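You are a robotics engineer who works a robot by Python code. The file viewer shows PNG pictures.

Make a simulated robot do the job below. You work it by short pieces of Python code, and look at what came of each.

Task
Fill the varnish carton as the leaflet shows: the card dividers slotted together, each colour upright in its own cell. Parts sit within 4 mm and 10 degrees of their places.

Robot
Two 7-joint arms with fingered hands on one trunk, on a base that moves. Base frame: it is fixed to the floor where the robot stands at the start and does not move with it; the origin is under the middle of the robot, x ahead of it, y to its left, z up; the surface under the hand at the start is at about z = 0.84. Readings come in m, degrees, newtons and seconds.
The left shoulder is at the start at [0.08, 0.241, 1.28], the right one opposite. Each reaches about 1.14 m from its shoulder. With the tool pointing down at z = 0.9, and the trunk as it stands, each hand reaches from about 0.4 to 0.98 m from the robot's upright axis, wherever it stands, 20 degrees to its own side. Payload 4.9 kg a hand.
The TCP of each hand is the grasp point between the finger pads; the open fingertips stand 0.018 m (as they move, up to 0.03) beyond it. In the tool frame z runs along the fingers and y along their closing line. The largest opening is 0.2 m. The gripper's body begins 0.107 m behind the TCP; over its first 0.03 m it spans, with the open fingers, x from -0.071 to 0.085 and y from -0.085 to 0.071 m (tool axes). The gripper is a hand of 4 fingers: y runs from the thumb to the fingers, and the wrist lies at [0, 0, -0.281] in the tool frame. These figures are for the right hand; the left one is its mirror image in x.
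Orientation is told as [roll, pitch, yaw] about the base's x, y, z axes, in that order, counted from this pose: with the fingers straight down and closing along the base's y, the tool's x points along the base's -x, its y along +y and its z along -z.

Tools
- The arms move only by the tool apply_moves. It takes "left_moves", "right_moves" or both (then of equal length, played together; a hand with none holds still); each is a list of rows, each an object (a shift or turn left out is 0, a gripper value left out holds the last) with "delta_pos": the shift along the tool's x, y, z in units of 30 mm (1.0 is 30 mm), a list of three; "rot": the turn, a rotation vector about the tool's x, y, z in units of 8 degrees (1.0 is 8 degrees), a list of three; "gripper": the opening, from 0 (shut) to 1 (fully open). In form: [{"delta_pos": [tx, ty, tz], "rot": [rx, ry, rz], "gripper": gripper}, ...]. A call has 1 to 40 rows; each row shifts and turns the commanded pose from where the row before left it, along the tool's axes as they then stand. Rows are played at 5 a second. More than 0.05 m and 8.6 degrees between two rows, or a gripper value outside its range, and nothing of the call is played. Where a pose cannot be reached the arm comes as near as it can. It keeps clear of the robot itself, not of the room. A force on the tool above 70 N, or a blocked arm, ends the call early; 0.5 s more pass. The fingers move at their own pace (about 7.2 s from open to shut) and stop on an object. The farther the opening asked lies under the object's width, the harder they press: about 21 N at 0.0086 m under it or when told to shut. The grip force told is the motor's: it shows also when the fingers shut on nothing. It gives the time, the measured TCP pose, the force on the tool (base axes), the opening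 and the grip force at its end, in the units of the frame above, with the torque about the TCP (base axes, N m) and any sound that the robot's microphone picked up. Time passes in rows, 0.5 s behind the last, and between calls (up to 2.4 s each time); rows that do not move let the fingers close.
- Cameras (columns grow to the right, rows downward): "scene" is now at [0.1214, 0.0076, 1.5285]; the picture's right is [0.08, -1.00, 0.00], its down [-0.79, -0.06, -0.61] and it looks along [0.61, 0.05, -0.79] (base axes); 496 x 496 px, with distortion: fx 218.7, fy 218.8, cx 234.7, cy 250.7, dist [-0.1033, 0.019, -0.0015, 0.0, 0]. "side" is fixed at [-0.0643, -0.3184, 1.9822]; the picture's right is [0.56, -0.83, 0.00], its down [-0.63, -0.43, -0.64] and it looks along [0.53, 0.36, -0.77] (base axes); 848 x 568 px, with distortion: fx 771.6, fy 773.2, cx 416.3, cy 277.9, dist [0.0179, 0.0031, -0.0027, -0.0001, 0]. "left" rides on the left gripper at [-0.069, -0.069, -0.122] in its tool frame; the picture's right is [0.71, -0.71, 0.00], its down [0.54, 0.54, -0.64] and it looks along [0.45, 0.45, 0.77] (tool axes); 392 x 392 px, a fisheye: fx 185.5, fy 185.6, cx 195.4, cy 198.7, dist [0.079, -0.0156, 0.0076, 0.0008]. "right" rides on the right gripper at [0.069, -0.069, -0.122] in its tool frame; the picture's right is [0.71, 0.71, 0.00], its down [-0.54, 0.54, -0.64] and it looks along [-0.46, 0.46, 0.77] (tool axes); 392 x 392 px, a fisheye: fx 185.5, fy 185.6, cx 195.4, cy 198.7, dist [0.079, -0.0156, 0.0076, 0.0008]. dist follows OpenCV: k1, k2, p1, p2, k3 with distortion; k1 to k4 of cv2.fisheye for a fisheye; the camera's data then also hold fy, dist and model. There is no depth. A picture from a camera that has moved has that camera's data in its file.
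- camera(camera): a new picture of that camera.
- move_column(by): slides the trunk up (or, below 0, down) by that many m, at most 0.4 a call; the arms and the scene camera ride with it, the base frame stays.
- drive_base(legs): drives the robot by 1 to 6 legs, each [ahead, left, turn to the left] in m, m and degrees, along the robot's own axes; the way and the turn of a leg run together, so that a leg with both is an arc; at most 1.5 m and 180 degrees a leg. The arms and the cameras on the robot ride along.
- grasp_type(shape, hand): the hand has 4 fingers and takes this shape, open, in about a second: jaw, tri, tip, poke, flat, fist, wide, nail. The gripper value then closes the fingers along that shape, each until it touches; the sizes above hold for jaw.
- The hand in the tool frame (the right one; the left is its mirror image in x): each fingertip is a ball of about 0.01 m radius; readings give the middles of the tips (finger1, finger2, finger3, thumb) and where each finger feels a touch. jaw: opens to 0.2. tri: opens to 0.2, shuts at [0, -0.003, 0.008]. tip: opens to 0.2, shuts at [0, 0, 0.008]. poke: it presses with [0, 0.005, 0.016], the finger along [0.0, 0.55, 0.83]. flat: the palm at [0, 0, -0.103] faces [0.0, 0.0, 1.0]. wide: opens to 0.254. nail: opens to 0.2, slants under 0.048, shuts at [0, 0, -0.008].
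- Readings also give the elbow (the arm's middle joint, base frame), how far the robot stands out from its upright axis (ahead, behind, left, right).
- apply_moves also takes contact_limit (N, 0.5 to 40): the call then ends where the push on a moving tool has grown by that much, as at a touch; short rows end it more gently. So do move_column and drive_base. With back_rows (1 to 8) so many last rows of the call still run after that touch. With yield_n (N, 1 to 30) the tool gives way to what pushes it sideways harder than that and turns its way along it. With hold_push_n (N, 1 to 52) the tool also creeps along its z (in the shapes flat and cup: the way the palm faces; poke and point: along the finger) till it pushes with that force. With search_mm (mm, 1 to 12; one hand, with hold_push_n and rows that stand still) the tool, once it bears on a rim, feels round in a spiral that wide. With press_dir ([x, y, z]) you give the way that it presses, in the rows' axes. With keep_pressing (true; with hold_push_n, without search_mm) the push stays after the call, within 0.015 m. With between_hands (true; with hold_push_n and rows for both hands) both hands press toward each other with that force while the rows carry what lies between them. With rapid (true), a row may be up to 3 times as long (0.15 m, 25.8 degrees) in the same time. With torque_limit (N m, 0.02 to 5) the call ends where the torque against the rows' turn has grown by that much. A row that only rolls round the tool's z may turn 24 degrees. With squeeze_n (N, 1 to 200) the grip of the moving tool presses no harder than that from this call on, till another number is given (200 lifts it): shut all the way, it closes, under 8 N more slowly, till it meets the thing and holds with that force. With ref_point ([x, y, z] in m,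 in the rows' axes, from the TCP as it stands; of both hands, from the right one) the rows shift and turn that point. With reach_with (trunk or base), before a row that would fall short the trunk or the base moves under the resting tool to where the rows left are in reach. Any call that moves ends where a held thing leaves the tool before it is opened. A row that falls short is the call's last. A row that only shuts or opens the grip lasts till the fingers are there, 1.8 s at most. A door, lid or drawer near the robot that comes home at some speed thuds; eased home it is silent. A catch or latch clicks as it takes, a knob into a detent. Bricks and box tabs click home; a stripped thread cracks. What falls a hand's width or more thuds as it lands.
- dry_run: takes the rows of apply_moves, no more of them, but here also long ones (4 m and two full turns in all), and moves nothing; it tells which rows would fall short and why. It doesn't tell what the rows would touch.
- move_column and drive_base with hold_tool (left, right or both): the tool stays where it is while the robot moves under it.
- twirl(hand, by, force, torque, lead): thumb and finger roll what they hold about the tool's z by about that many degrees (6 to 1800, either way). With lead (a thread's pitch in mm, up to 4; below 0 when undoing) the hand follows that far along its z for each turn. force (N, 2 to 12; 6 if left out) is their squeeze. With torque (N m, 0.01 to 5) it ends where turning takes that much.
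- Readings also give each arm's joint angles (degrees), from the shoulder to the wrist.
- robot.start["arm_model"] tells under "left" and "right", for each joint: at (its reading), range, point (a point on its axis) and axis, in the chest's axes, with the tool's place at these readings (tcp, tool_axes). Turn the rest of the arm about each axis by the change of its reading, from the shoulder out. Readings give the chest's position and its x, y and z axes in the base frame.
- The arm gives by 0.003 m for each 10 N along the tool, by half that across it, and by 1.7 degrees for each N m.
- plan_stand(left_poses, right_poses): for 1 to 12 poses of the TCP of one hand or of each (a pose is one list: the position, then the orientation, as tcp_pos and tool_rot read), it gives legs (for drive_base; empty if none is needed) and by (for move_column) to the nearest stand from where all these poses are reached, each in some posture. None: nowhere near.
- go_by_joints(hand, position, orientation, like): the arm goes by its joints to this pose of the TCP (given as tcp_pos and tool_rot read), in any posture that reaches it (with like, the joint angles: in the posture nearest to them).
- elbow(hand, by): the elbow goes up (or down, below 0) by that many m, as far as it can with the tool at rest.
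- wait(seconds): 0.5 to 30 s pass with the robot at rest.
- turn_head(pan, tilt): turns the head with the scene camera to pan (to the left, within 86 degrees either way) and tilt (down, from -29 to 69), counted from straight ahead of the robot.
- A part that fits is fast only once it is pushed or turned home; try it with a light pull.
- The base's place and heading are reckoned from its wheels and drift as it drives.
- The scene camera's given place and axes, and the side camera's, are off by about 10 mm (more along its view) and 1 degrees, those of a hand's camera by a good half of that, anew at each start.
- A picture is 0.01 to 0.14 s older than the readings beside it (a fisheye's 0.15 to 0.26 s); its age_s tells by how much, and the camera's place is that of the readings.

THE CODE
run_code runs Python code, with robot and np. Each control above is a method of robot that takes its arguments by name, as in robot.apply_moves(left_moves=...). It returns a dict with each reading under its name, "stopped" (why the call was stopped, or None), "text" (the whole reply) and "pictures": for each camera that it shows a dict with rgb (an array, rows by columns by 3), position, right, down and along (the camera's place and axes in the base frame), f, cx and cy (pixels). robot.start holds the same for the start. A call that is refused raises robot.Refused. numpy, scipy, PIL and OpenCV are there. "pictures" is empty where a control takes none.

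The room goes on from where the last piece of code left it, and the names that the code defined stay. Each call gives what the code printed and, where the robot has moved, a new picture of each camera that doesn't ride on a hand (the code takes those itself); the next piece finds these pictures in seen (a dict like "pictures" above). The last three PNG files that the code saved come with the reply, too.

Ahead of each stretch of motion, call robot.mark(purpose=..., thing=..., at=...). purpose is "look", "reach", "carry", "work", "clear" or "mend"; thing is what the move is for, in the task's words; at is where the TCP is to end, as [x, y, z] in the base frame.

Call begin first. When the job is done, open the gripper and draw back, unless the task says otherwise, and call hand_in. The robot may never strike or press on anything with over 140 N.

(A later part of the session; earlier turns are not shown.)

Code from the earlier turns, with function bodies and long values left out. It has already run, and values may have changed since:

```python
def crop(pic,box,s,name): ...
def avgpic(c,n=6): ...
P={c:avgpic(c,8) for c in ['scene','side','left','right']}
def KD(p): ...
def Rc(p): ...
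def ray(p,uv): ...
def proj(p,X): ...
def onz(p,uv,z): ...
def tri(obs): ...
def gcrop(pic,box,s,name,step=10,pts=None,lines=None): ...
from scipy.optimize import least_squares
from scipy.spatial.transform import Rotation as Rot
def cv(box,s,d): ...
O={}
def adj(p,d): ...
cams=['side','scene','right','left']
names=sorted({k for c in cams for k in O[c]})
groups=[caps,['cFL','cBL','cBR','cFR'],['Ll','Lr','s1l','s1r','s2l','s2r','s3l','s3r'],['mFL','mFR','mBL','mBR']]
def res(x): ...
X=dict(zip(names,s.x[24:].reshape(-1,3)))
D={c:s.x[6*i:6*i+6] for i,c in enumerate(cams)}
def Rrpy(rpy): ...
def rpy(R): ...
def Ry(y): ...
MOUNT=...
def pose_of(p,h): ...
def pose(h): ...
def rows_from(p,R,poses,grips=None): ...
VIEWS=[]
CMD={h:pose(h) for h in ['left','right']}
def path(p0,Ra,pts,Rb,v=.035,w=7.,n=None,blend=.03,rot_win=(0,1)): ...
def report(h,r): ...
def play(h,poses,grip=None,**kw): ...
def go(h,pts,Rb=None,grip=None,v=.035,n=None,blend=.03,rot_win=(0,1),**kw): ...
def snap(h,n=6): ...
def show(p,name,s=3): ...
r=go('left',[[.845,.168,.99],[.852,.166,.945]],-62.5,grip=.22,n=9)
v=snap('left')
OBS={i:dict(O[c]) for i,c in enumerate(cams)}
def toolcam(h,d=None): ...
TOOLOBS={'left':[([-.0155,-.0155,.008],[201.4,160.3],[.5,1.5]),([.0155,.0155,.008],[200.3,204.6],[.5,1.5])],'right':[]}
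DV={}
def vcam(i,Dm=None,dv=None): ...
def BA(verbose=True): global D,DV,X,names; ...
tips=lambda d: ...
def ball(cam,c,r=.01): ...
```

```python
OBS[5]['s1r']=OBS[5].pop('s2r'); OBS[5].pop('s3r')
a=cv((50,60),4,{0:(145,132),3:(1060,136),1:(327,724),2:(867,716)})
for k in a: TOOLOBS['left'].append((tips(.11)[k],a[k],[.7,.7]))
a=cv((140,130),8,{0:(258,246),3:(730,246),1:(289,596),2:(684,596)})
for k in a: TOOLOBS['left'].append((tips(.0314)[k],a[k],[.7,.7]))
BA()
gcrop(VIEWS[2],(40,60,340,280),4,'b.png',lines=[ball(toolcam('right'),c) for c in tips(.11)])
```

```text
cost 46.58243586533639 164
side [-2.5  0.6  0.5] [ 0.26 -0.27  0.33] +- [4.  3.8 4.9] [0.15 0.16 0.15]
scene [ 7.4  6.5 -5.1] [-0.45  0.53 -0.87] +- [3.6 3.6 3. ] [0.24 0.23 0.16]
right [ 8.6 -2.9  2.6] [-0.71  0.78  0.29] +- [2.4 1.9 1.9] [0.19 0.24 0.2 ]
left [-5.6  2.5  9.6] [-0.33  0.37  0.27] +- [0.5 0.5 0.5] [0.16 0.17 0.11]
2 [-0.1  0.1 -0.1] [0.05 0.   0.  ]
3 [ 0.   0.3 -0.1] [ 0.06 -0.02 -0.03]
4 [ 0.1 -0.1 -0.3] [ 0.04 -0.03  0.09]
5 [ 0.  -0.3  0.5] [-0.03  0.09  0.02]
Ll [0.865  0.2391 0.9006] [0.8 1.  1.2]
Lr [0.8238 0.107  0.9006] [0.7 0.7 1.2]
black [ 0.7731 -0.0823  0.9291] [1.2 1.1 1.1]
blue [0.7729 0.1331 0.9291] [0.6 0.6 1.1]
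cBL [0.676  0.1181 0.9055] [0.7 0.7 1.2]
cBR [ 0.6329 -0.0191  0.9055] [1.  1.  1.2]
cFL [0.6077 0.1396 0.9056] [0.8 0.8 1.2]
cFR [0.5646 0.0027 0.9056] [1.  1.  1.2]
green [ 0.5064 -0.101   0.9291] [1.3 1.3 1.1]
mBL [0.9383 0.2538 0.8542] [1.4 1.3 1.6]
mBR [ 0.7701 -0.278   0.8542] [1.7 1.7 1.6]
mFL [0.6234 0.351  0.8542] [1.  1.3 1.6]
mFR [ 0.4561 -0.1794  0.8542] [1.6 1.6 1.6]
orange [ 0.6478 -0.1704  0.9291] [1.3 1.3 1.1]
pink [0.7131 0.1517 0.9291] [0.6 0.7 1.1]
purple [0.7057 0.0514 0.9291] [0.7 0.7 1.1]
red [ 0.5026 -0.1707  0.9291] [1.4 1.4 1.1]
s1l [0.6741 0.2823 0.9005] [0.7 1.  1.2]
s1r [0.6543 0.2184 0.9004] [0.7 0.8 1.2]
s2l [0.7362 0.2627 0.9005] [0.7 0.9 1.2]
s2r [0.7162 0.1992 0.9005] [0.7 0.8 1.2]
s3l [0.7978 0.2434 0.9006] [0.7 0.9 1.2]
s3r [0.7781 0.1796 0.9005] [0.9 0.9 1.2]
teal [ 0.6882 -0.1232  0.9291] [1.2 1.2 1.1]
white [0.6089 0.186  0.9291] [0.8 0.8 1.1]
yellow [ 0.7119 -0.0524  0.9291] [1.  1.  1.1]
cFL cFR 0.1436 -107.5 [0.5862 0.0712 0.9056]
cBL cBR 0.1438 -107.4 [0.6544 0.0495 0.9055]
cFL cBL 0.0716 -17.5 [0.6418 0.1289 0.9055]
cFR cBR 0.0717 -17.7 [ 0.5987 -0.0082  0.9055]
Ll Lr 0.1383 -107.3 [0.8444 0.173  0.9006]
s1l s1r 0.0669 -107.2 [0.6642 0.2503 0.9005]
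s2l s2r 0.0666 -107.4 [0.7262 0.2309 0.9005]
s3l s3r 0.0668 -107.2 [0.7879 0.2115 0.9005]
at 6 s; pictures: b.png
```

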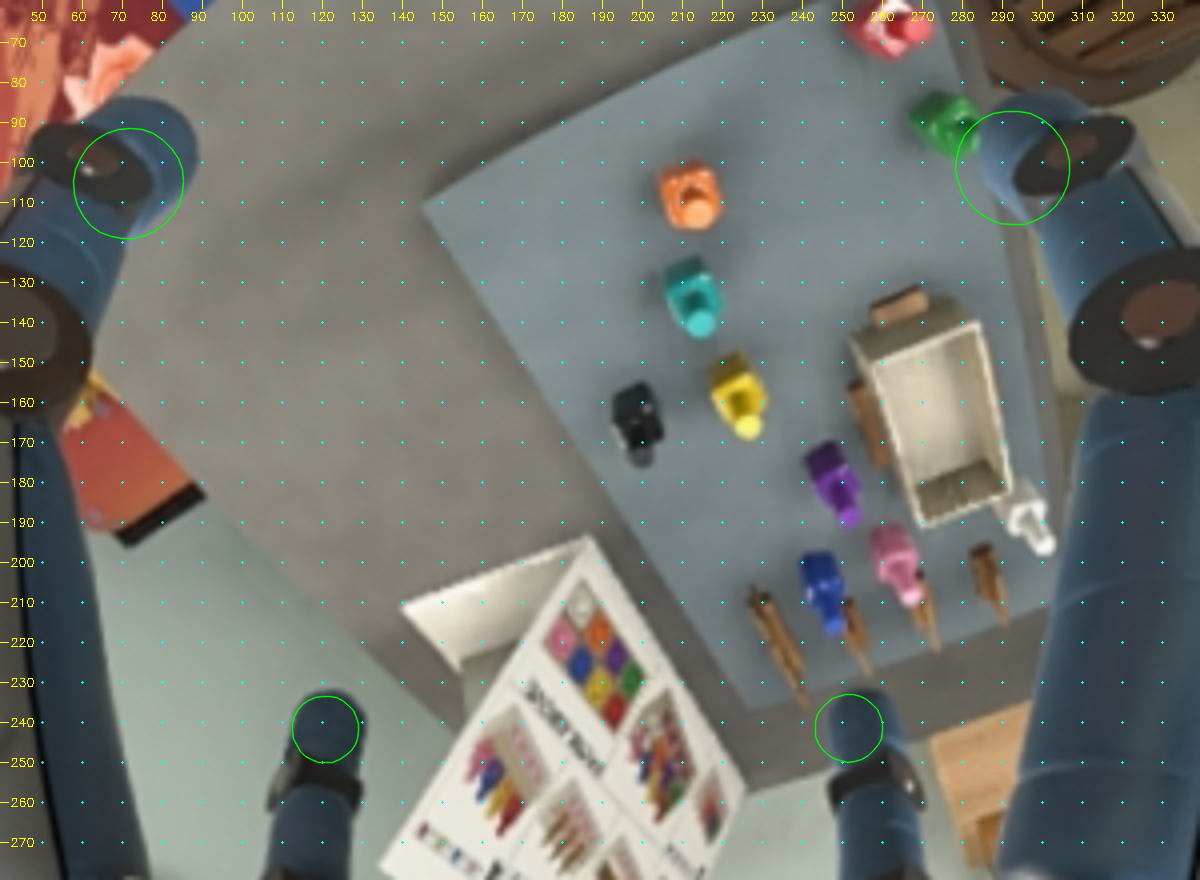

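```python
a=cv((40,60),4,{3:(139,154),2:(1040,148),0:(329,723),1:(860,722)})
for k in a: TOOLOBS['right'].append((tips(.11)[k],a[k],[.7,.7]))
BA(False)
for a,b,sg in TOOLOBS['right']: print(proj(toolcam('right'),a)-b)
p,R=pose('left'); print(p,rpy(R)); print(R.T@((X['Ll']+X['Lr'])/2-p))
```

```text
cost 51.909057804932374 172
side [ 1.  -3.   3.3] [ 0.13 -0.39  0.11] +- [3.6 3.6 2.8] [0.14 0.15 0.12]
scene [ 8.6  4.3 -2.9] [-0.49  0.47 -1.12] +- [3.5 3.4 2.1] [0.23 0.23 0.13]
right [3.8 0.5 6.1] [-0.52  1.23  0.17] +- [0.7 0.6 0.5] [0.15 0.17 0.15]
left [-6.   2.6  9.7] [-0.26  0.56  0.21] +- [0.5 0.5 0.5] [0.15 0.16 0.11]
2 [-0.7  0.   0.1] [ 0.05  0.04 -0.01]
3 [ 0.1  0.1 -0.2] [ 0.02 -0.02 -0.03]
4 [ 0.4 -0.1 -0.4] [ 0.04 -0.05  0.14]
5 [0.1 0.  0.6] [-0.02  0.06  0.04]
cFL cFR 0.143 -107.1 [0.5874 0.0706 0.9064]
cBL cBR 0.1433 -107.1 [0.6556 0.0492 0.9063]
cFL cBL 0.0715 -17.3 [0.6426 0.1283 0.9063]
cFR cBR 0.0715 -17.5 [ 0.6005 -0.0085  0.9063]
Ll Lr 0.1379 -107.1 [0.8444 0.1731 0.9011]
s1l s1r 0.0667 -107.0 [0.6644 0.2496 0.901 ]
s2l s2r 0.0664 -107.2 [0.7263 0.2305 0.9011]
s3l s3r 0.0666 -106.9 [0.788  0.2113 0.9011]
[[-0.1915  0.0756]]
[[-0.5841  0.4256]]
[[-0.0044  0.0161]]
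[[ 0.4263 -0.1865]]
[0.8507 0.1657 0.9465] [  0.1093  -0.1928 -62.38  ]
[ 0.0097 -0.0023  0.0454]
at 6 s; pictures: none, as the robot has not moved
```

```python
robot.mark(purpose='reach',thing='long card divider',at=[.8444,.1731,.899])
off=np.array([-.0012,0,.001])
T=np.array([.8444,.1731,.899])-off
r=go('left',[T+[0,0,.025],T],-62.3,grip=.16,n=5,blend=.012)
v=snap('left'); gcrop(v,(130,60,270,260),6,'a.png',lines=[proj(vcam(6),[X['Ll'],X['Lr']])])
p,R=pose('left'); print(R.T@((X['Ll']+X['Lr'])/2-p), r['left_fingertips'])
```

```text
t 7.0 stop None | cam-pose [0.8452 0.1723 0.8979] [  0.14  -0.22 -62.35] | read [0.8442, 0.1732, 0.8982] [0.1, -0.3, -62.3] | cmd [0.8456 0.1731 0.898 ] [  0.    0.  -62.3]
   F [0.6, 0.2, 0.5] M [0.01, -0.03, -0.05] open 0.0336 grip 0.1 {}
view 6 left
[ 0.0011 -0.0003 -0.0032] [[-0.0254, -0.0003, 0.0083], [0.0006, 0.0261, 0.0081], [0.0261, 0.0, 0.0085], [-0.0001, -0.0257, 0.0077]]
at 7 s; pictures: scene, side, a.png
```

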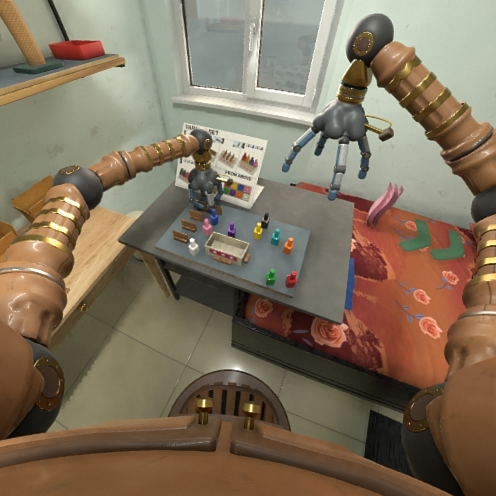

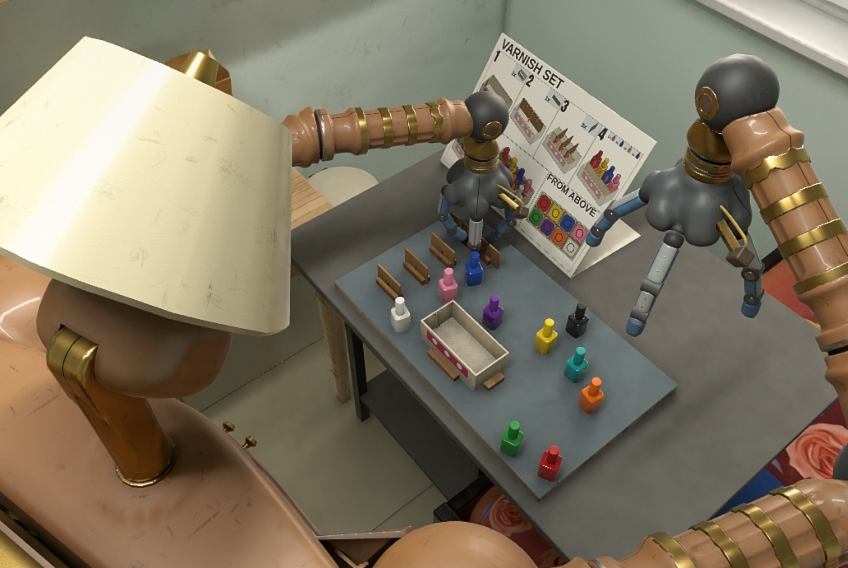

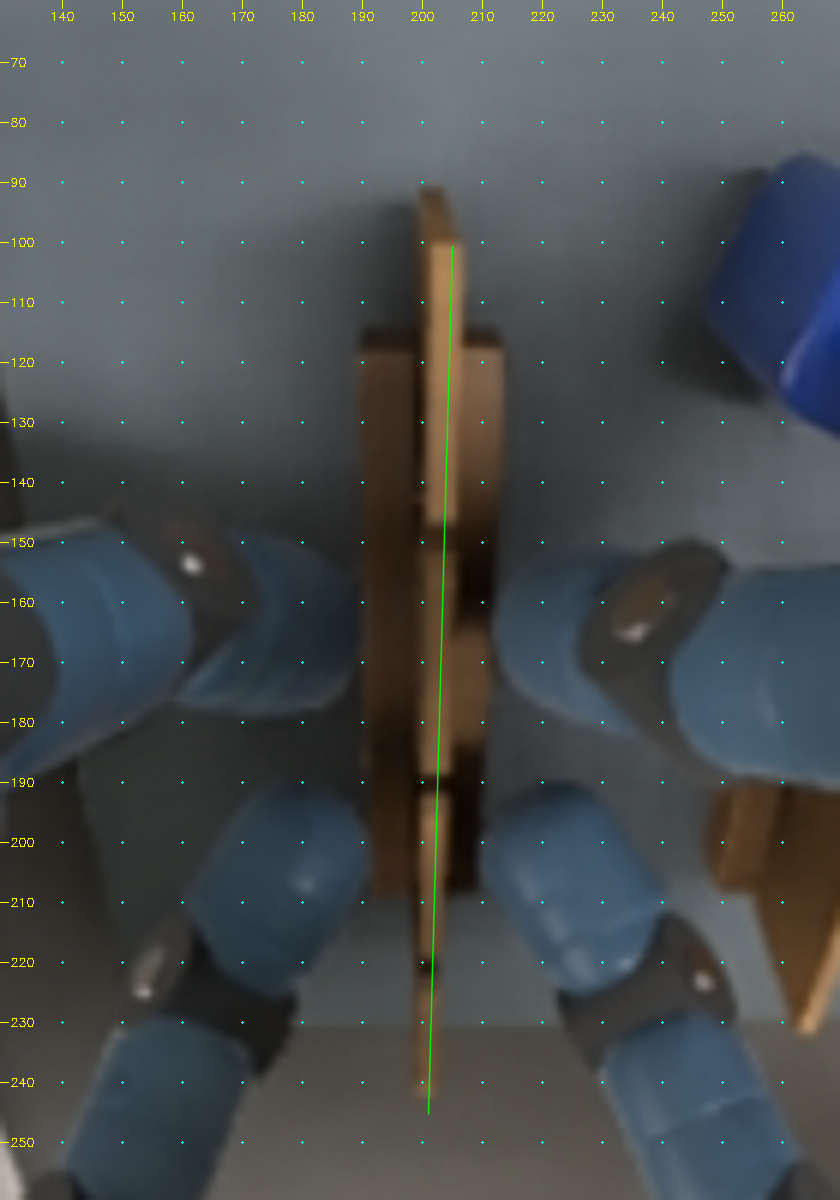

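```python
OBS[6]=cv((130,60),6,dict(Lr=(446,242),Ll=(425,1098),s3l=(806,1033),k1=(440,536),k2=(434,784),k3=(429,970)))
OBS[5].update(cv((140,80),8,dict(k2=(544,692),k3=(534,910))))
OBS[4].update(cv((90,0),6,dict(k1=(173,424),k2=(143,557))))
def grip(h,g,n=1,**kw): return play(h,[CMD[h]]*n,g,**kw)
r=grip('left',0,2,squeeze_n=10)
print(r['text'])
v=snap('left'); gcrop(v,(130,60,270,260),6,'a.png')
```

```text
t 8.9 stop None | cam-pose [0.8453 0.172  0.8982] [  0.17  -0.25 -62.37] | read [0.8443, 0.173, 0.8986] [0.1, -0.3, -62.3] | cmd [0.8456 0.1731 0.898 ] [  0.    0.  -62.3]
   F [0.6, 0.1, -0.3] M [0.03, 0.01, -0.02] open 0.0064 grip 9.9 {'left_mean force': [0.24, -0.18, 0.06], 'left_touch': [[-0.0065, -0.0015, 0.008], [0.001, 0.0059, 0.0076], [0.0052, 0.0005, 0.0082], [-0.0023, -0.0071, 0.0083]], 'right_mean force': [0.04, 0.18, 0.12]}
clock: 8.9
left_tcp_pos: [0.8443, 0.173, 0.8986]
left_tool_rot: [0.1, -0.3, -62.3]
left_ft_force: [0.6, 0.1, -0.3]
left_mean force: [0.24, -0.18, 0.06]
left_moment: [0.03, 0.01, -0.02]
left_opening: 0.0064
left_finger_force: 9.9
left_shape: jaw
left_fingertips: [[-0.0121, 0.0001, 0.0085], [-0.0007, 0.0109, 0.0082], [0.0107, -0.0016, 0.0081], [-0.0001, -0.0129, 0.0071]]
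left_touch: [[-0.0065, -0.0015, 0.008], [0.001, 0.0059, 0.0076], [0.0052, 0.0005, 0.0082], [-0.0023, -0.0071, 0.0083]]
left_joint angles: [27.1, 82.6, -91.6, 66.5, 83.6, -85.0, 67.5]
left_elbow: [0.4932, 0.4061, 1.2174]
right_tcp_pos: [0.6805, -0.2105, 1.1986]
right_tool_rot: [0.0, 0.1, 0.1]
right_ft_force: [0.1, 0.5, 0.2]
right_mean force: [0.04, 0.18, 0.12]
right_moment: [-0.02, 0.02, 0.0]
right_opening: 0.1998
right_finger_force: 0.0
right_shape: jaw
right_fingertips: [[0.1088, 0.0006, 0.0085], [-0.0002, 0.1094, 0.0088], [-0.1086, 0.0007, 0.0077], [0.0004, -0.1098, 0.0076]]
right_joint angles: [40.8, 90.7, -64.2, 97.9, 94.3, -115.4, -31.9]
right_elbow: [0.4426, -0.5026, 1.3007]
left joints allow a turn about the tool's z of: [230.0, -100.0]
trunk travel left (down, up): [-0.298, 0.542]
robot x, y, heading: [-0.0019, -0.0035, -0.0]
stands out: [0.914, 0.3, 0.485, 0.595]
chest position: [0.0079, -0.0015, 1.2795]
chest axes: [[1.0, 0.0, -0.0058], [0.0, 1.0, 0.0004], [0.0058, -0.0004, 1.0]]
head pan, tilt: [4.5, 51.8]
view 7 left
at 9 s; pictures: scene, side, a.png
```

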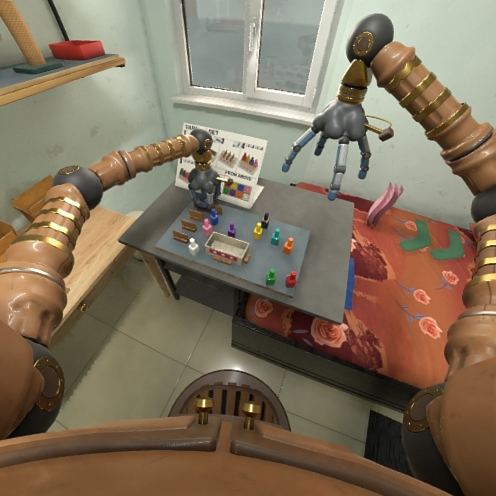

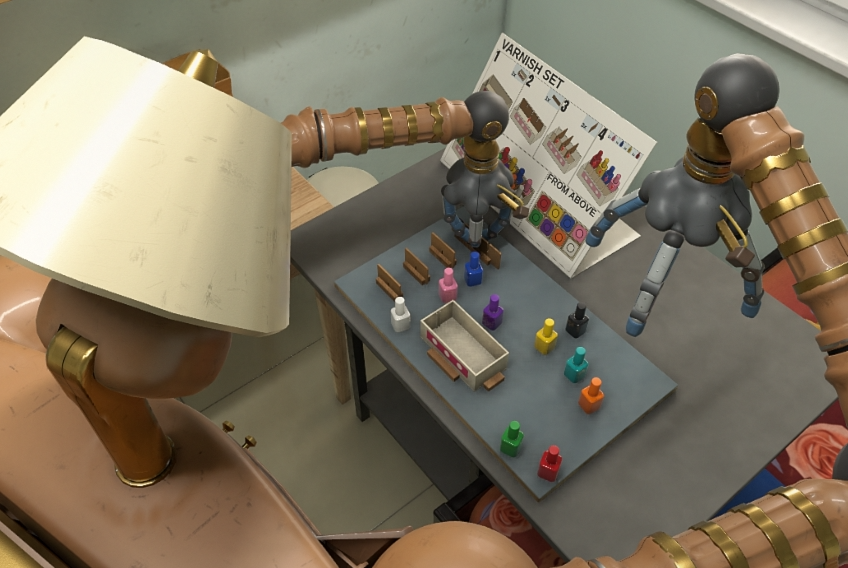

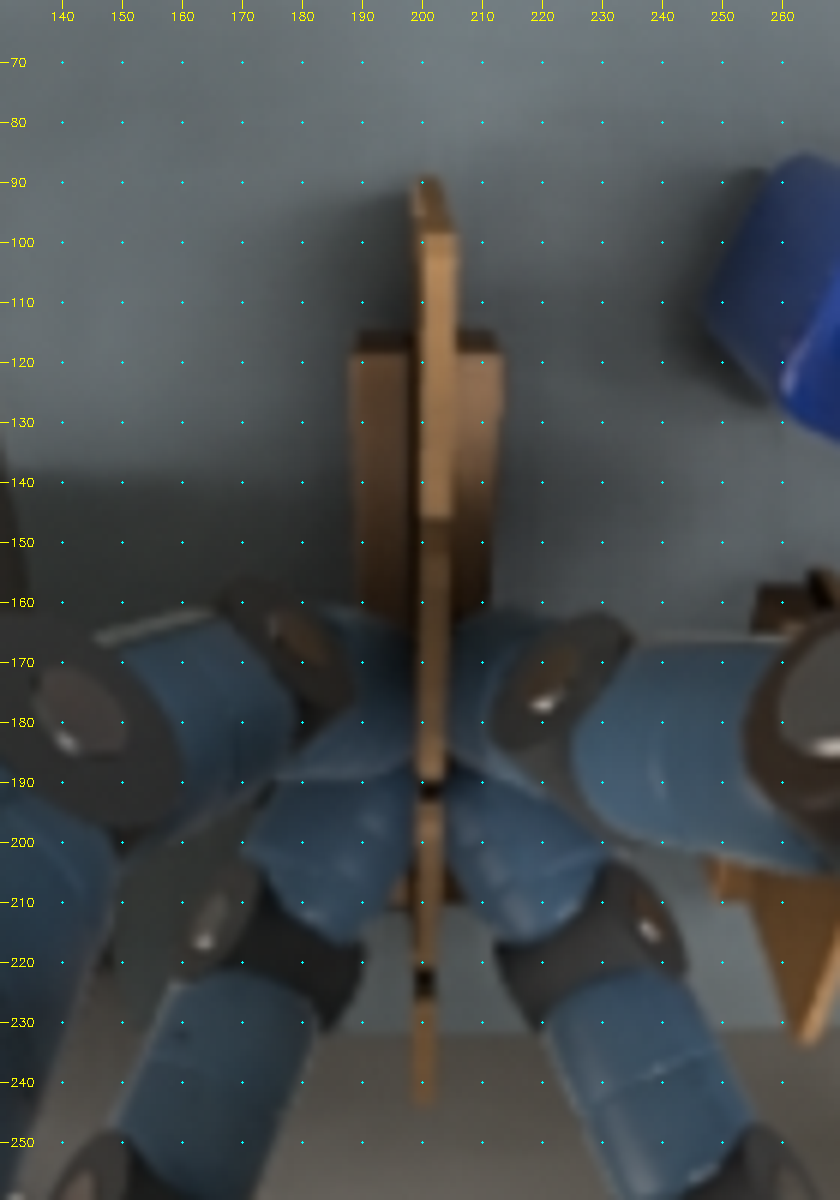

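```python
CC=np.mean([X[k] for k in groups[1]],0); print(CC)
robot.mark(purpose='carry',thing='long card divider',at=[float(CC[0]),float(CC[1]),.902])
p=CMD['left'][0]
r=go('left',[[p[0],p[1],1.0],[CC[0],CC[1],1.0],[CC[0],CC[1],.965]],-62.3,v=.04,blend=.035)
print(r['left_fingertips'])
v=snap('left'); i=len(VIEWS)-1
gcrop(v,(120,60,280,270),6,'a.png',pts=proj(vcam(i),[X[k] for k in groups[1]]))
sv=avgpic('side'); gcrop(sv,(400,250,530,400),8,'b.png')
```

```text
[0.6215 0.0599 0.9063]
t 12.3 stop None | cam-pose [0.622  0.0605 0.964 ] [  0.16   0.08 -62.33] | read [0.6212, 0.0602, 0.9643] [0.0, 0.0, -62.4] | cmd [0.6215 0.0599 0.965 ] [  0.    0.  -62.3]
   F [0.0, -0.1, -0.2] M [0.03, -0.01, 0.01] open 0.0069 grip 9.8 {'left_touch': [[-0.0069, -0.0018, 0.0074], [0.0027, 0.0073, 0.0078], [0.0059, 0.0027, 0.0087], [-0.0029, -0.0065, 0.0079]]}
[[-0.0121, 0.0001, 0.0085], [-0.0018, 0.0123, 0.0081], [0.0112, -0.001, 0.0073], [-0.0001, -0.0114, 0.0071]]
view 8 left
at 12 s; pictures: scene, side, a.png, b.png
```

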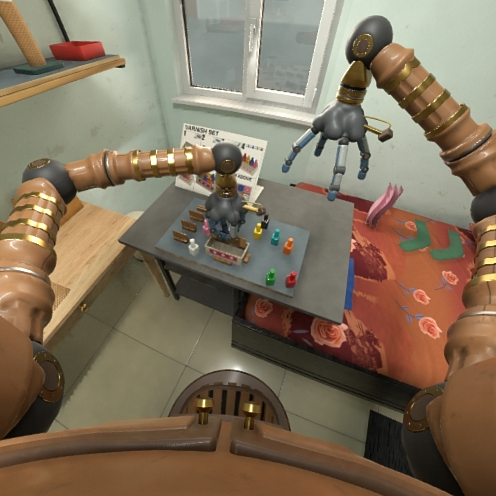

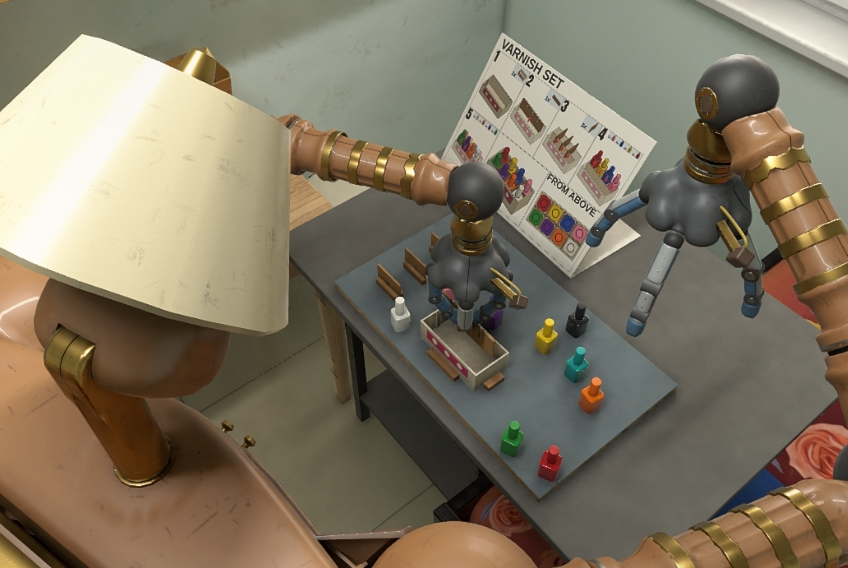

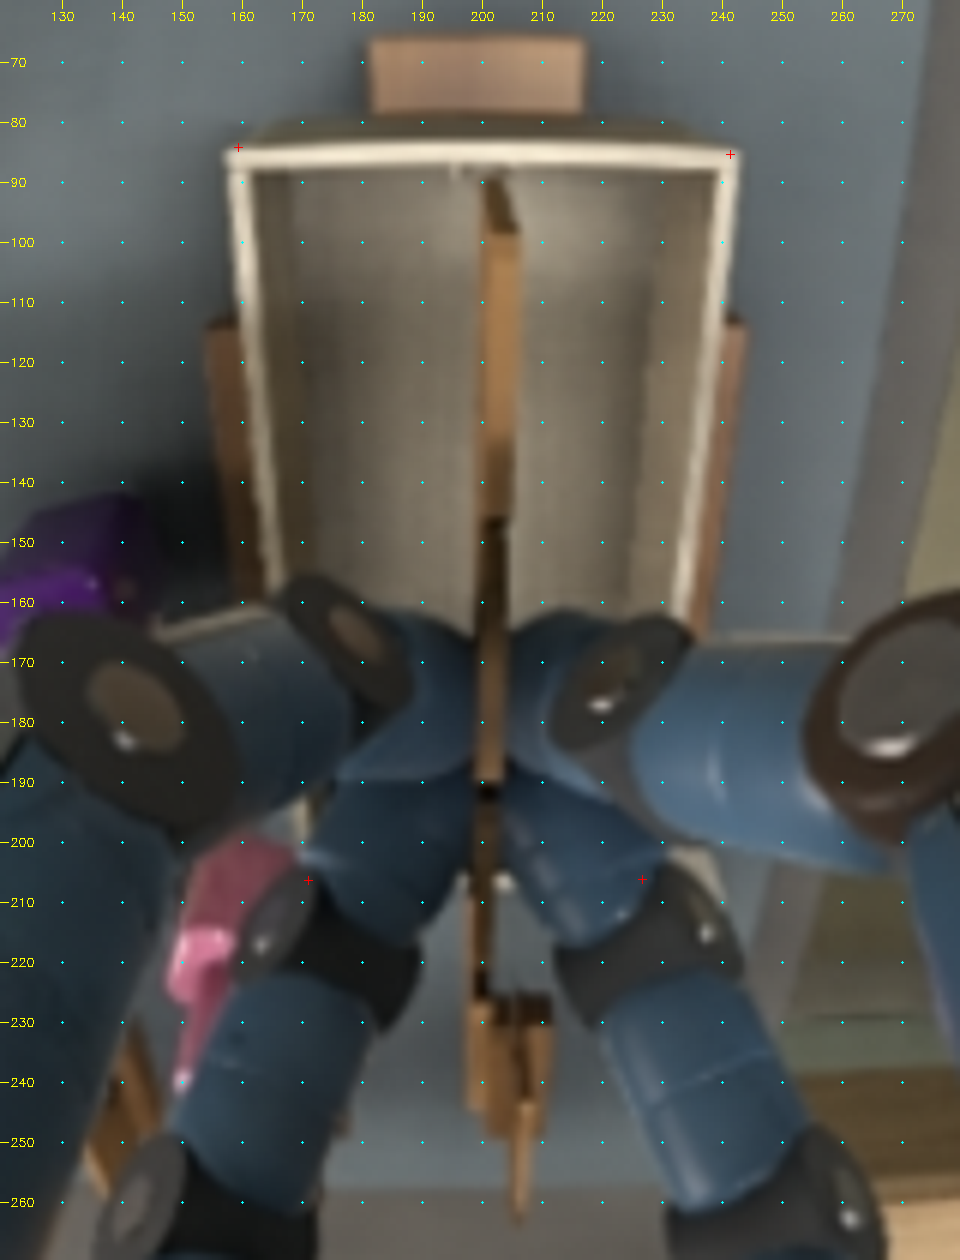

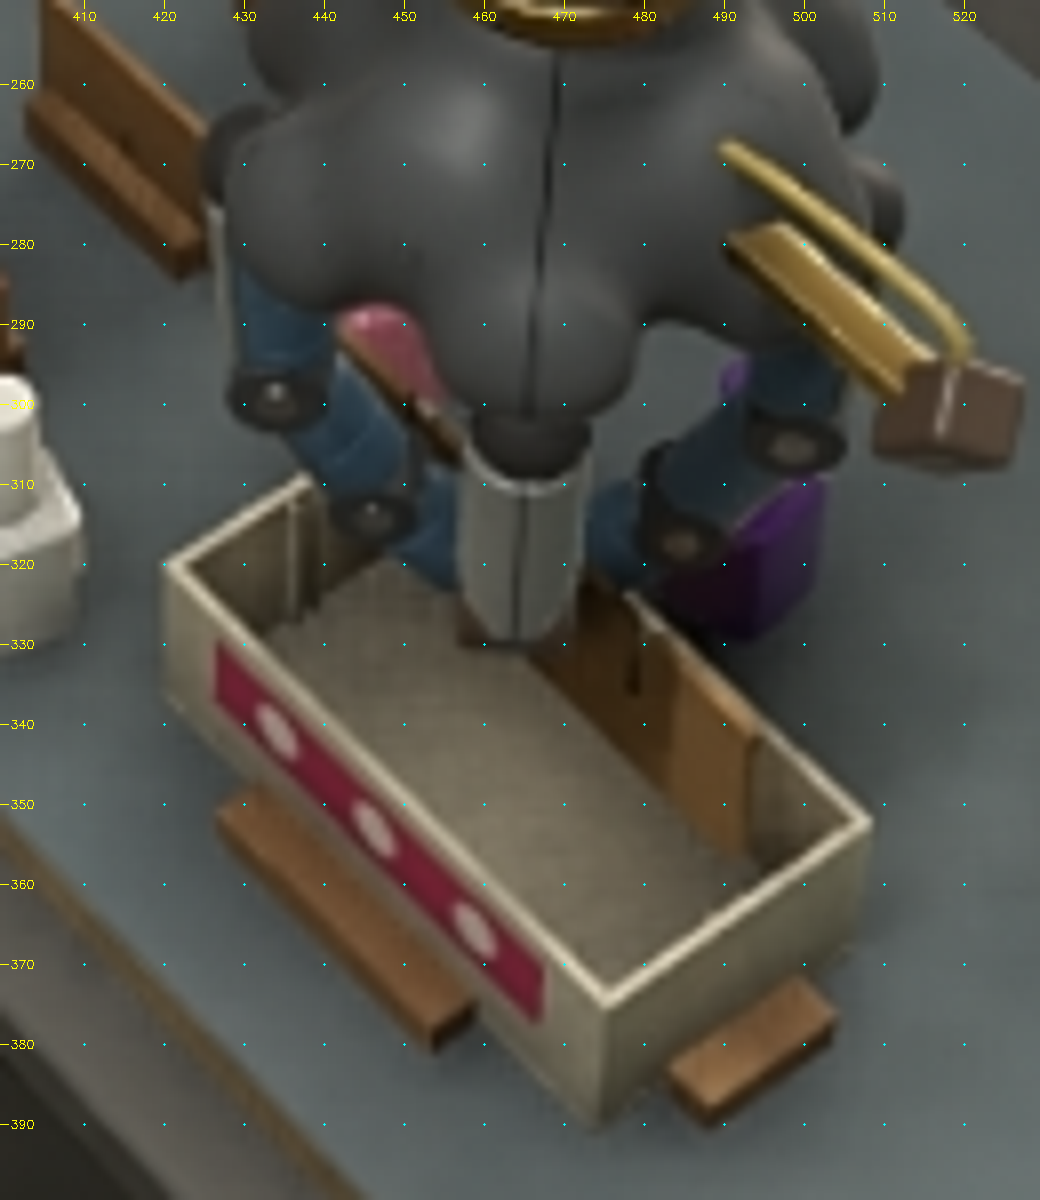

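```python
OBS[8]=cv((120,60),6,dict(cBR=(237,160),cFR=(730,161),s1r=(527,1103),s1l=(517,1222)))
groups[2]+=['k1','k2','k3']
BA(False)
print([(k,X[k]) for k in ['Lr','k1','k2','k3','Ll','blue','mFL']]); print([np.linalg.norm(X[k]-X['Lr']) for k in ['k1','k2','k3','Ll']])
gcrop(VIEWS[8],(175,70,230,125),16,'a.png',step=5)
gcrop(VIEWS[8],(175,185,230,255),14,'b.png',step=5)
gcrop(VIEWS[8],(0,0,392,392),3,'c.png',step=20)
```

```text
cost 62.30481310656175 194
side [-0.9 -2.8  2.4] [ 0.12 -0.33  0.08] +- [3.5 3.5 2.6] [0.14 0.14 0.12]
scene [ 7.8  4.9 -3.2] [-0.5   0.5  -1.12] +- [3.5 3.4 2. ] [0.23 0.23 0.12]
right [3.9 0.6 6.2] [-0.49  1.19  0.15] +- [0.7 0.6 0.5] [0.15 0.16 0.14]
left [-5.8  2.2  9.5] [-0.43  0.46  0.22] +- [0.4 0.4 0.5] [0.12 0.15 0.1 ]
2 [-0.8  0.1 -0. ] [ 0.05  0.05 -0.01]
3 [ 0.2  0.2 -0.2] [ 0.04 -0.04 -0.01]
4 [ 0.5 -0.1 -1. ] [ 0.03 -0.04  0.17]
5 [ 0.3  0.2 -0.1] [-0.04  0.04  0.02]
6 [-0.   0.3  1.9] [ 0.04  0.01 -0.01]
8 [-0.2 -0.9  0.1] [ 0.    0.   -0.02]
cFL cFR 0.1431 -107.2 [0.5872 0.0711 0.9052]
cBL cBR 0.1428 -106.9 [0.656  0.0498 0.905 ]
cFL cBL 0.0716 -17.3 [0.6426 0.1288 0.9051]
cFR cBR 0.0723 -17.1 [ 0.6006 -0.0079  0.9051]
Ll Lr 0.1383 -107.2 [0.8448 0.1737 0.8997]
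s1l s1r 0.0668 -107.1 [0.6644 0.2504 0.8996]
s2l s2r 0.0666 -107.2 [0.7265 0.2312 0.8997]
s3l s3r 0.0667 -107.0 [0.7884 0.212  0.8997]
[('Lr', array([0.8244, 0.1076, 0.8997])), ('k1', array([0.8342, 0.1391, 0.8997])), ('k2', array([0.8448, 0.1733, 0.8997])), ('k3', array([0.8554, 0.2075, 0.8997])), ('Ll', array([0.8652, 0.2397, 0.8997])), ('blue', array([0.7734, 0.1334, 0.9287])), ('mFL', array([0.6233, 0.3509, 0.8538]))]
[np.float64(0.033010489114087084), np.float64(0.06876379990833098), np.float64(0.10456849343348455), np.float64(0.13828662615641568)]
at 12 s; pictures: a.png, b.png, c.png
```

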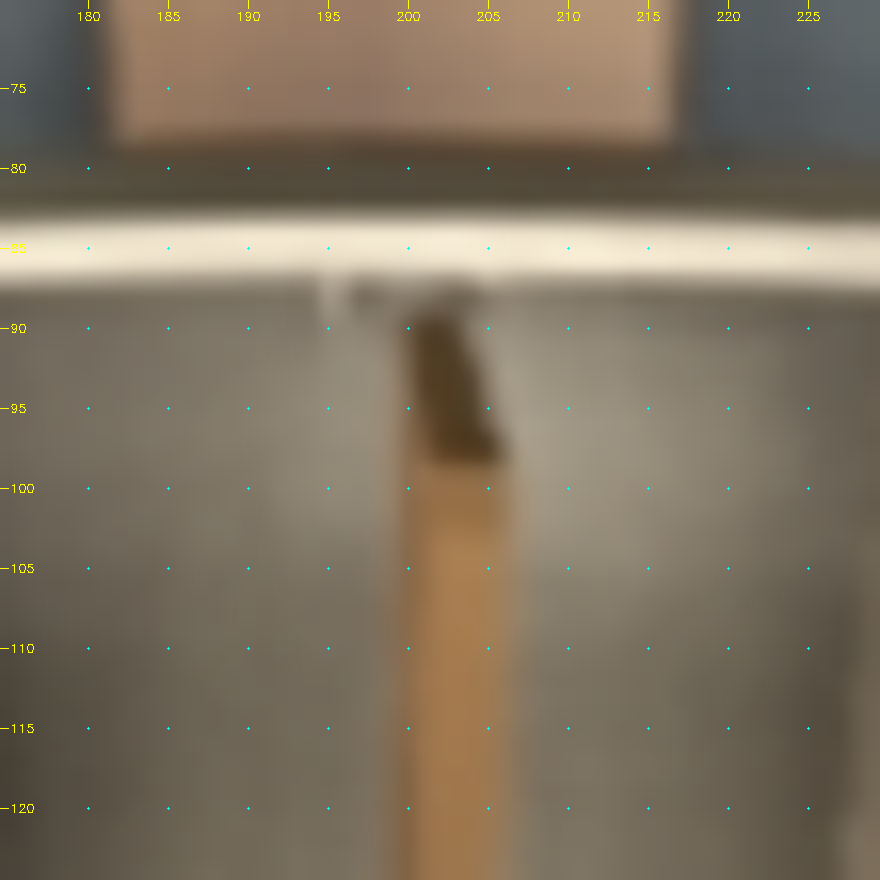

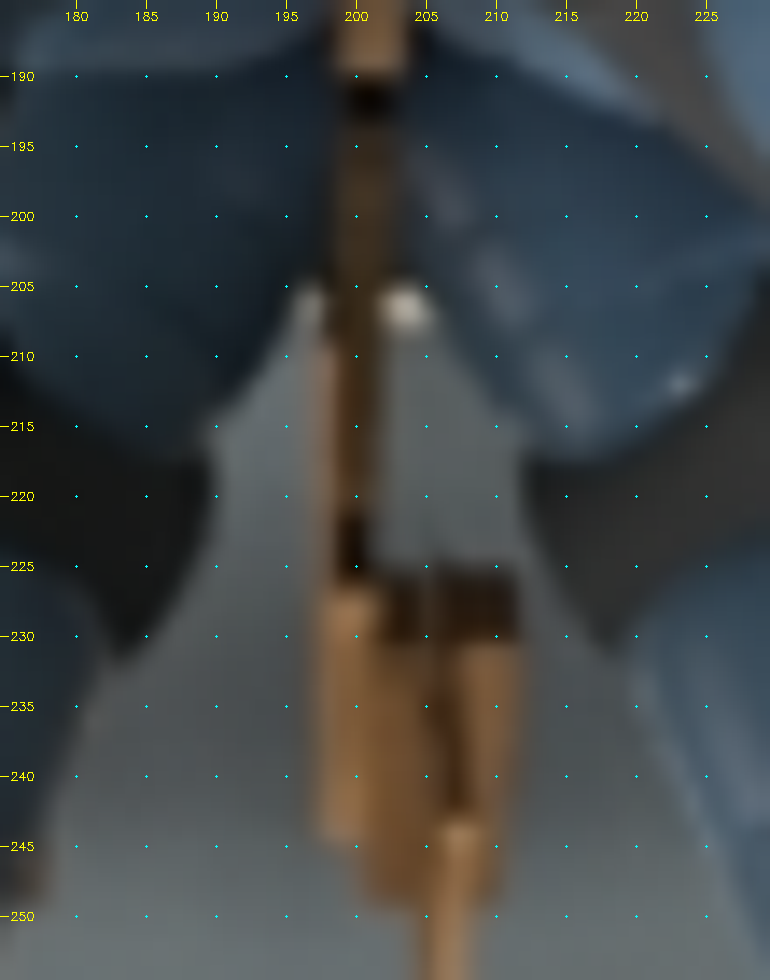

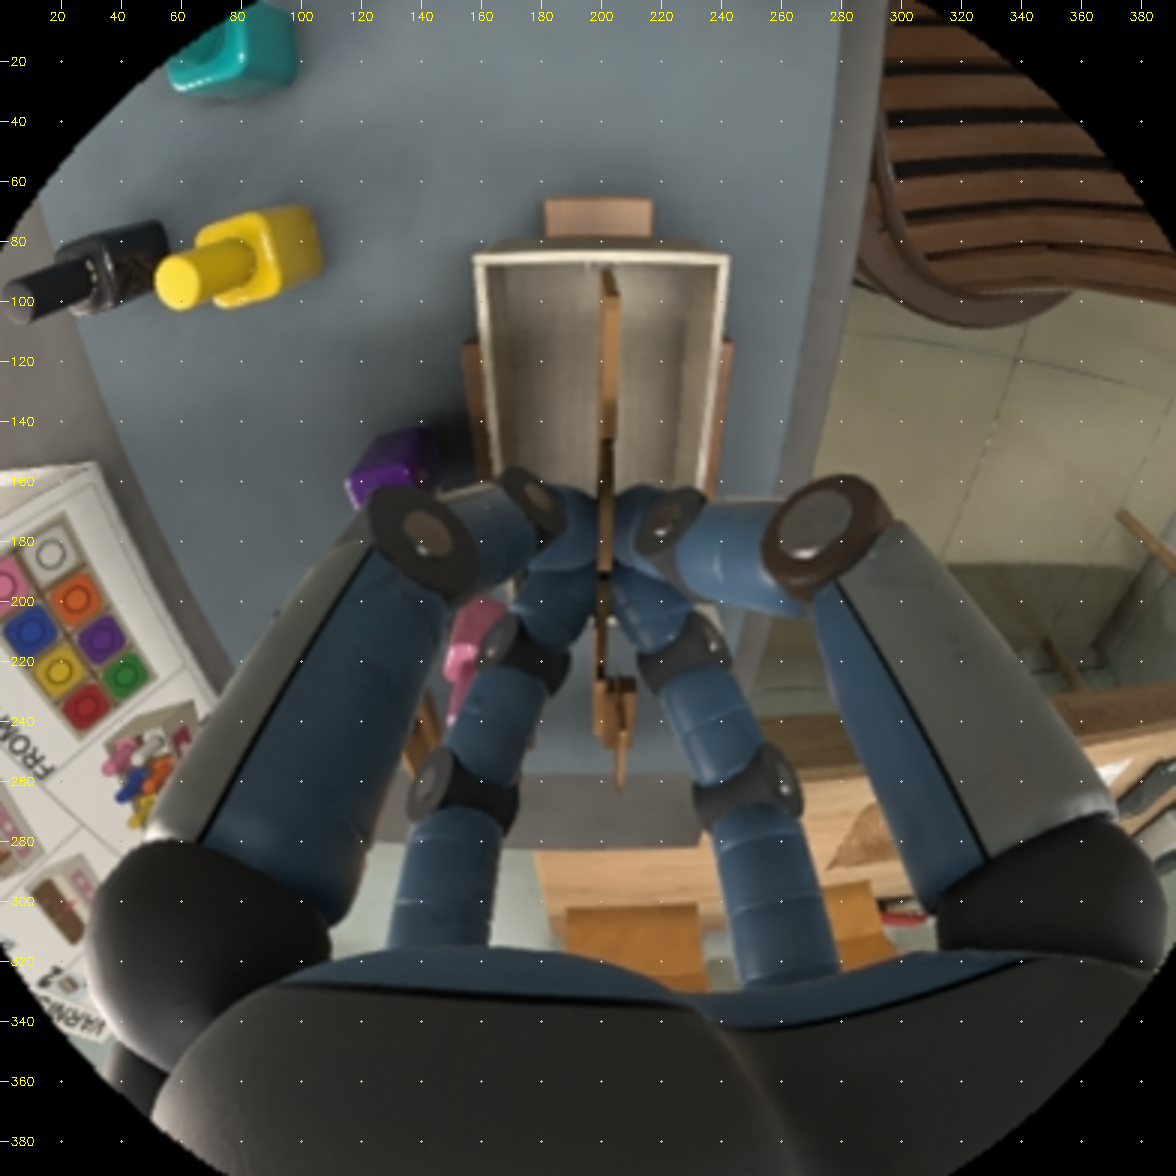

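```python
OBS[8].update(cv((0,0),3,dict(yellow=(177,283),black=(19,302))))
BA(False)
def carton():
    global CC,CA,CR
    CC=np.mean([X[k] for k in groups[1]],0)
    u=(X['cFR']+X['cBR']-X['cFL']-X['cBL']); w=(X['cBL']+X['cBR']-X['cFL']-X['cFR'])
    CA=.8*np.degrees(np.arctan2(u[1],u[0]))+.2*(np.degrees(np.arctan2(w[1],w[0]))-90)
    CR=Rot.from_euler('z',CA,degrees=True).as_matrix(); print('carton',CC,CA)
carton()
toC=lambda x:(np.array(x)-CC)@CR
frC=lambda x:np.array(x)@CR.T+CC
def fitrigid(obs,x0,prior):
    # obs: (cam, model point, uv, sigma); pose in the carton frame
    def f(x,m): return frC(Rot.from_rotvec(x[3:]).apply(m)+x[:3])
    s=least_squares(lambda x:np.r_[np.concatenate([(proj(c,f(x,m))[0]-uv)/sg for c,m,uv,sg in obs]),(x-x0)/prior],x0,x_scale=.001)
    sd=np.sqrt(np.diag(np.linalg.inv(s.jac.T@s.jac)))
    print('pos mm',(s.x[:3]*1000).round(1),'rot',np.degrees(s.x[3:]).round(2),'+-',(sd[:3]*1000).round(1),np.degrees(sd[3:]).round(2),'res',s.fun.round(1))
    return s.x
c=vcam(8); L=.0691;Hh=.0455
obs=[(c,[L,0,0],[203.6,98.4],.4),(c,[-L,0,0],[199.3,244.6],.5),(c,[L,0,-Hh],[201.6,89.1],.4),(c,[0,0,0],[200.9,191.6],.5),(c,[-.0358,0,0],[199.6,223.8],.5),(c,[.0358,0,0],[201.9,147.9],.7)]
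x=fitrigid(obs,np.array([0,0,.06,0,0,0]),np.array([.01,.01,.01,.03,.02,.03]))
sp=frC(Rot.from_rotvec(x[3:]).apply([[L,0,0],[L,0,-Hh],[-L,0,-Hh],[-L,0,0],[L,0,0]])+x[:3]); print(toC(sp)*1000)
gcrop(sv,(410,270,520,400),8,'b.png',lines=[proj(vcam(0),sp),proj(vcam(0),[X[k] for k in groups[1]+['cFL']])])
print('ribs',toC(onz(c,[[195.4,88],[203.5,88],[200,85.0],[203,206.5]],CC[2]))*1000)
print('tcp',toC(pose('left')[0])*1000)
```

```text
cost 64.46149851298847 198
side [-1.1 -1.8  2.9] [ 0.16 -0.32  0.04] +- [3.5 3.3 2.6] [0.14 0.14 0.12]
scene [ 8.4  5.3 -2.8] [-0.47  0.46 -1.14] +- [3.4 3.4 1.9] [0.23 0.23 0.12]
right [4.  0.6 6.2] [-0.5   1.17  0.11] +- [0.7 0.6 0.5] [0.15 0.16 0.14]
left [-5.7  2.2  9.5] [-0.44  0.43  0.23] +- [0.4 0.4 0.5] [0.12 0.14 0.1 ]
2 [-0.7  0.2  0. ] [0.05 0.04 0.  ]
3 [ 0.2  0.2 -0.2] [ 0.03 -0.05 -0.  ]
4 [ 0.4 -0.1 -1. ] [ 0.03 -0.05  0.2 ]
5 [ 0.3  0.2 -0.1] [-0.04  0.04  0.03]
6 [-0.   0.3  1.8] [ 0.04  0.01 -0.01]
8 [-0.3 -1.2  0.2] [ 0.01  0.01 -0.06]
cFL cFR 0.1433 -107.2 [0.5872 0.071  0.9052]
cBL cBR 0.1431 -107.0 [0.6559 0.0497 0.9051]
cFL cBL 0.0717 -17.3 [0.6426 0.1288 0.9051]
cFR cBR 0.0723 -17.1 [ 0.6005 -0.008   0.9051]
Ll Lr 0.1384 -107.2 [0.8449 0.1737 0.8996]
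s1l s1r 0.0668 -107.1 [0.6645 0.2504 0.8995]
s2l s2r 0.0666 -107.2 [0.7266 0.2312 0.8996]
s3l s3r 0.0667 -106.9 [0.7885 0.2121 0.8996]
carton [0.6216 0.0604 0.9051] -107.11266985975239
pos mm [ 1.6  0.8 62. ] rot [-0.67  0.89 -0.57] +- [0.2 0.2 0.5] [0.47 0.35 0.19] res [-0.2 -0.5 -0.5  0.7 -0.1  0.  -0.   0.1  0.5 -1.4  0.4  1.7  0.2  0.1  0.2 -0.4  0.8 -0.3]
[[ 70.6561   0.057   60.8858]
 [ 69.943   -0.4752  15.3945]
 [-68.2332   0.9177  17.5442]
 [-67.5201   1.4499  63.0355]
 [ 70.6561   0.057   60.8858]]
ribs [[ 68.8716   4.3446   0.    ]
 [ 68.8897  -2.7535   0.    ]
 [ 71.5387   0.3316   0.    ]
 [-72.1161  -5.0462   0.    ]]
tcp [-0.197   0.3778 58.8734]
at 12 s; pictures: b.png
```

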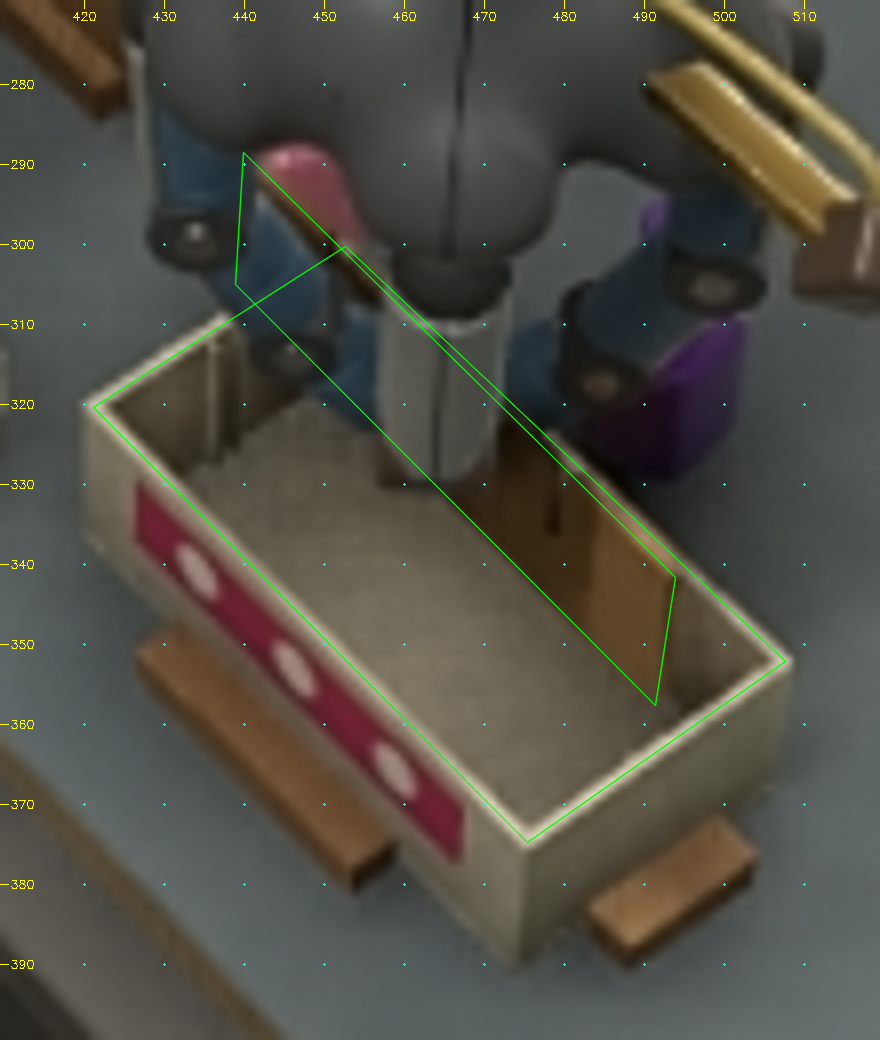

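```python
def corrected(h,dC,rotC,pivotC):
    p,R=CMD[h]; Q=Rot.from_rotvec(CR@np.radians(rotC)).as_matrix(); pv=frC(np.array(pivotC)/1000)
    return pv+Q@(p-pv)+CR@(np.array(dC)/1000),Q@R
p2,R2=corrected('left',[-.9,.2,0],[.3,-.6,.6],[0,0,16])
poses=[(p2+[0,0,-dz],R2) for dz in [.005,.010,.014,.017,.020,.023,.026]]
r=play('left',poses,contact_limit=2.5)
v=snap('left'); i=len(VIEWS)-1
gcrop(v,(130,60,270,260),6,'a.png',pts=proj(vcam(i),[X[k] for k in groups[1]]))
sv=avgpic('side'); gcrop(sv,(400,250,530,400),7,'b.png')
```

```text
t 14.1 stop None | cam-pose [0.6205 0.0604 0.9412] [ -0.09  -0.43 -61.84] | read [0.6189, 0.0608, 0.9399] [-0.2, -0.4, -61.9] | cmd [0.6219 0.0612 0.939 ] [ -0.21  -0.64 -61.7 ]
   F [0.7, 0.6, 0.5] M [0.0, 0.04, 0.0] open 0.0075 grip 10.1 {'left_touch': [[-0.0069, -0.0012, 0.0085], [0.0021, 0.0072, 0.0082], [0.0061, 0.0027, 0.0084], [-0.0037, -0.0069, 0.0077]]}
view 9 left
at 14 s; pictures: scene, side, a.png, b.png
```

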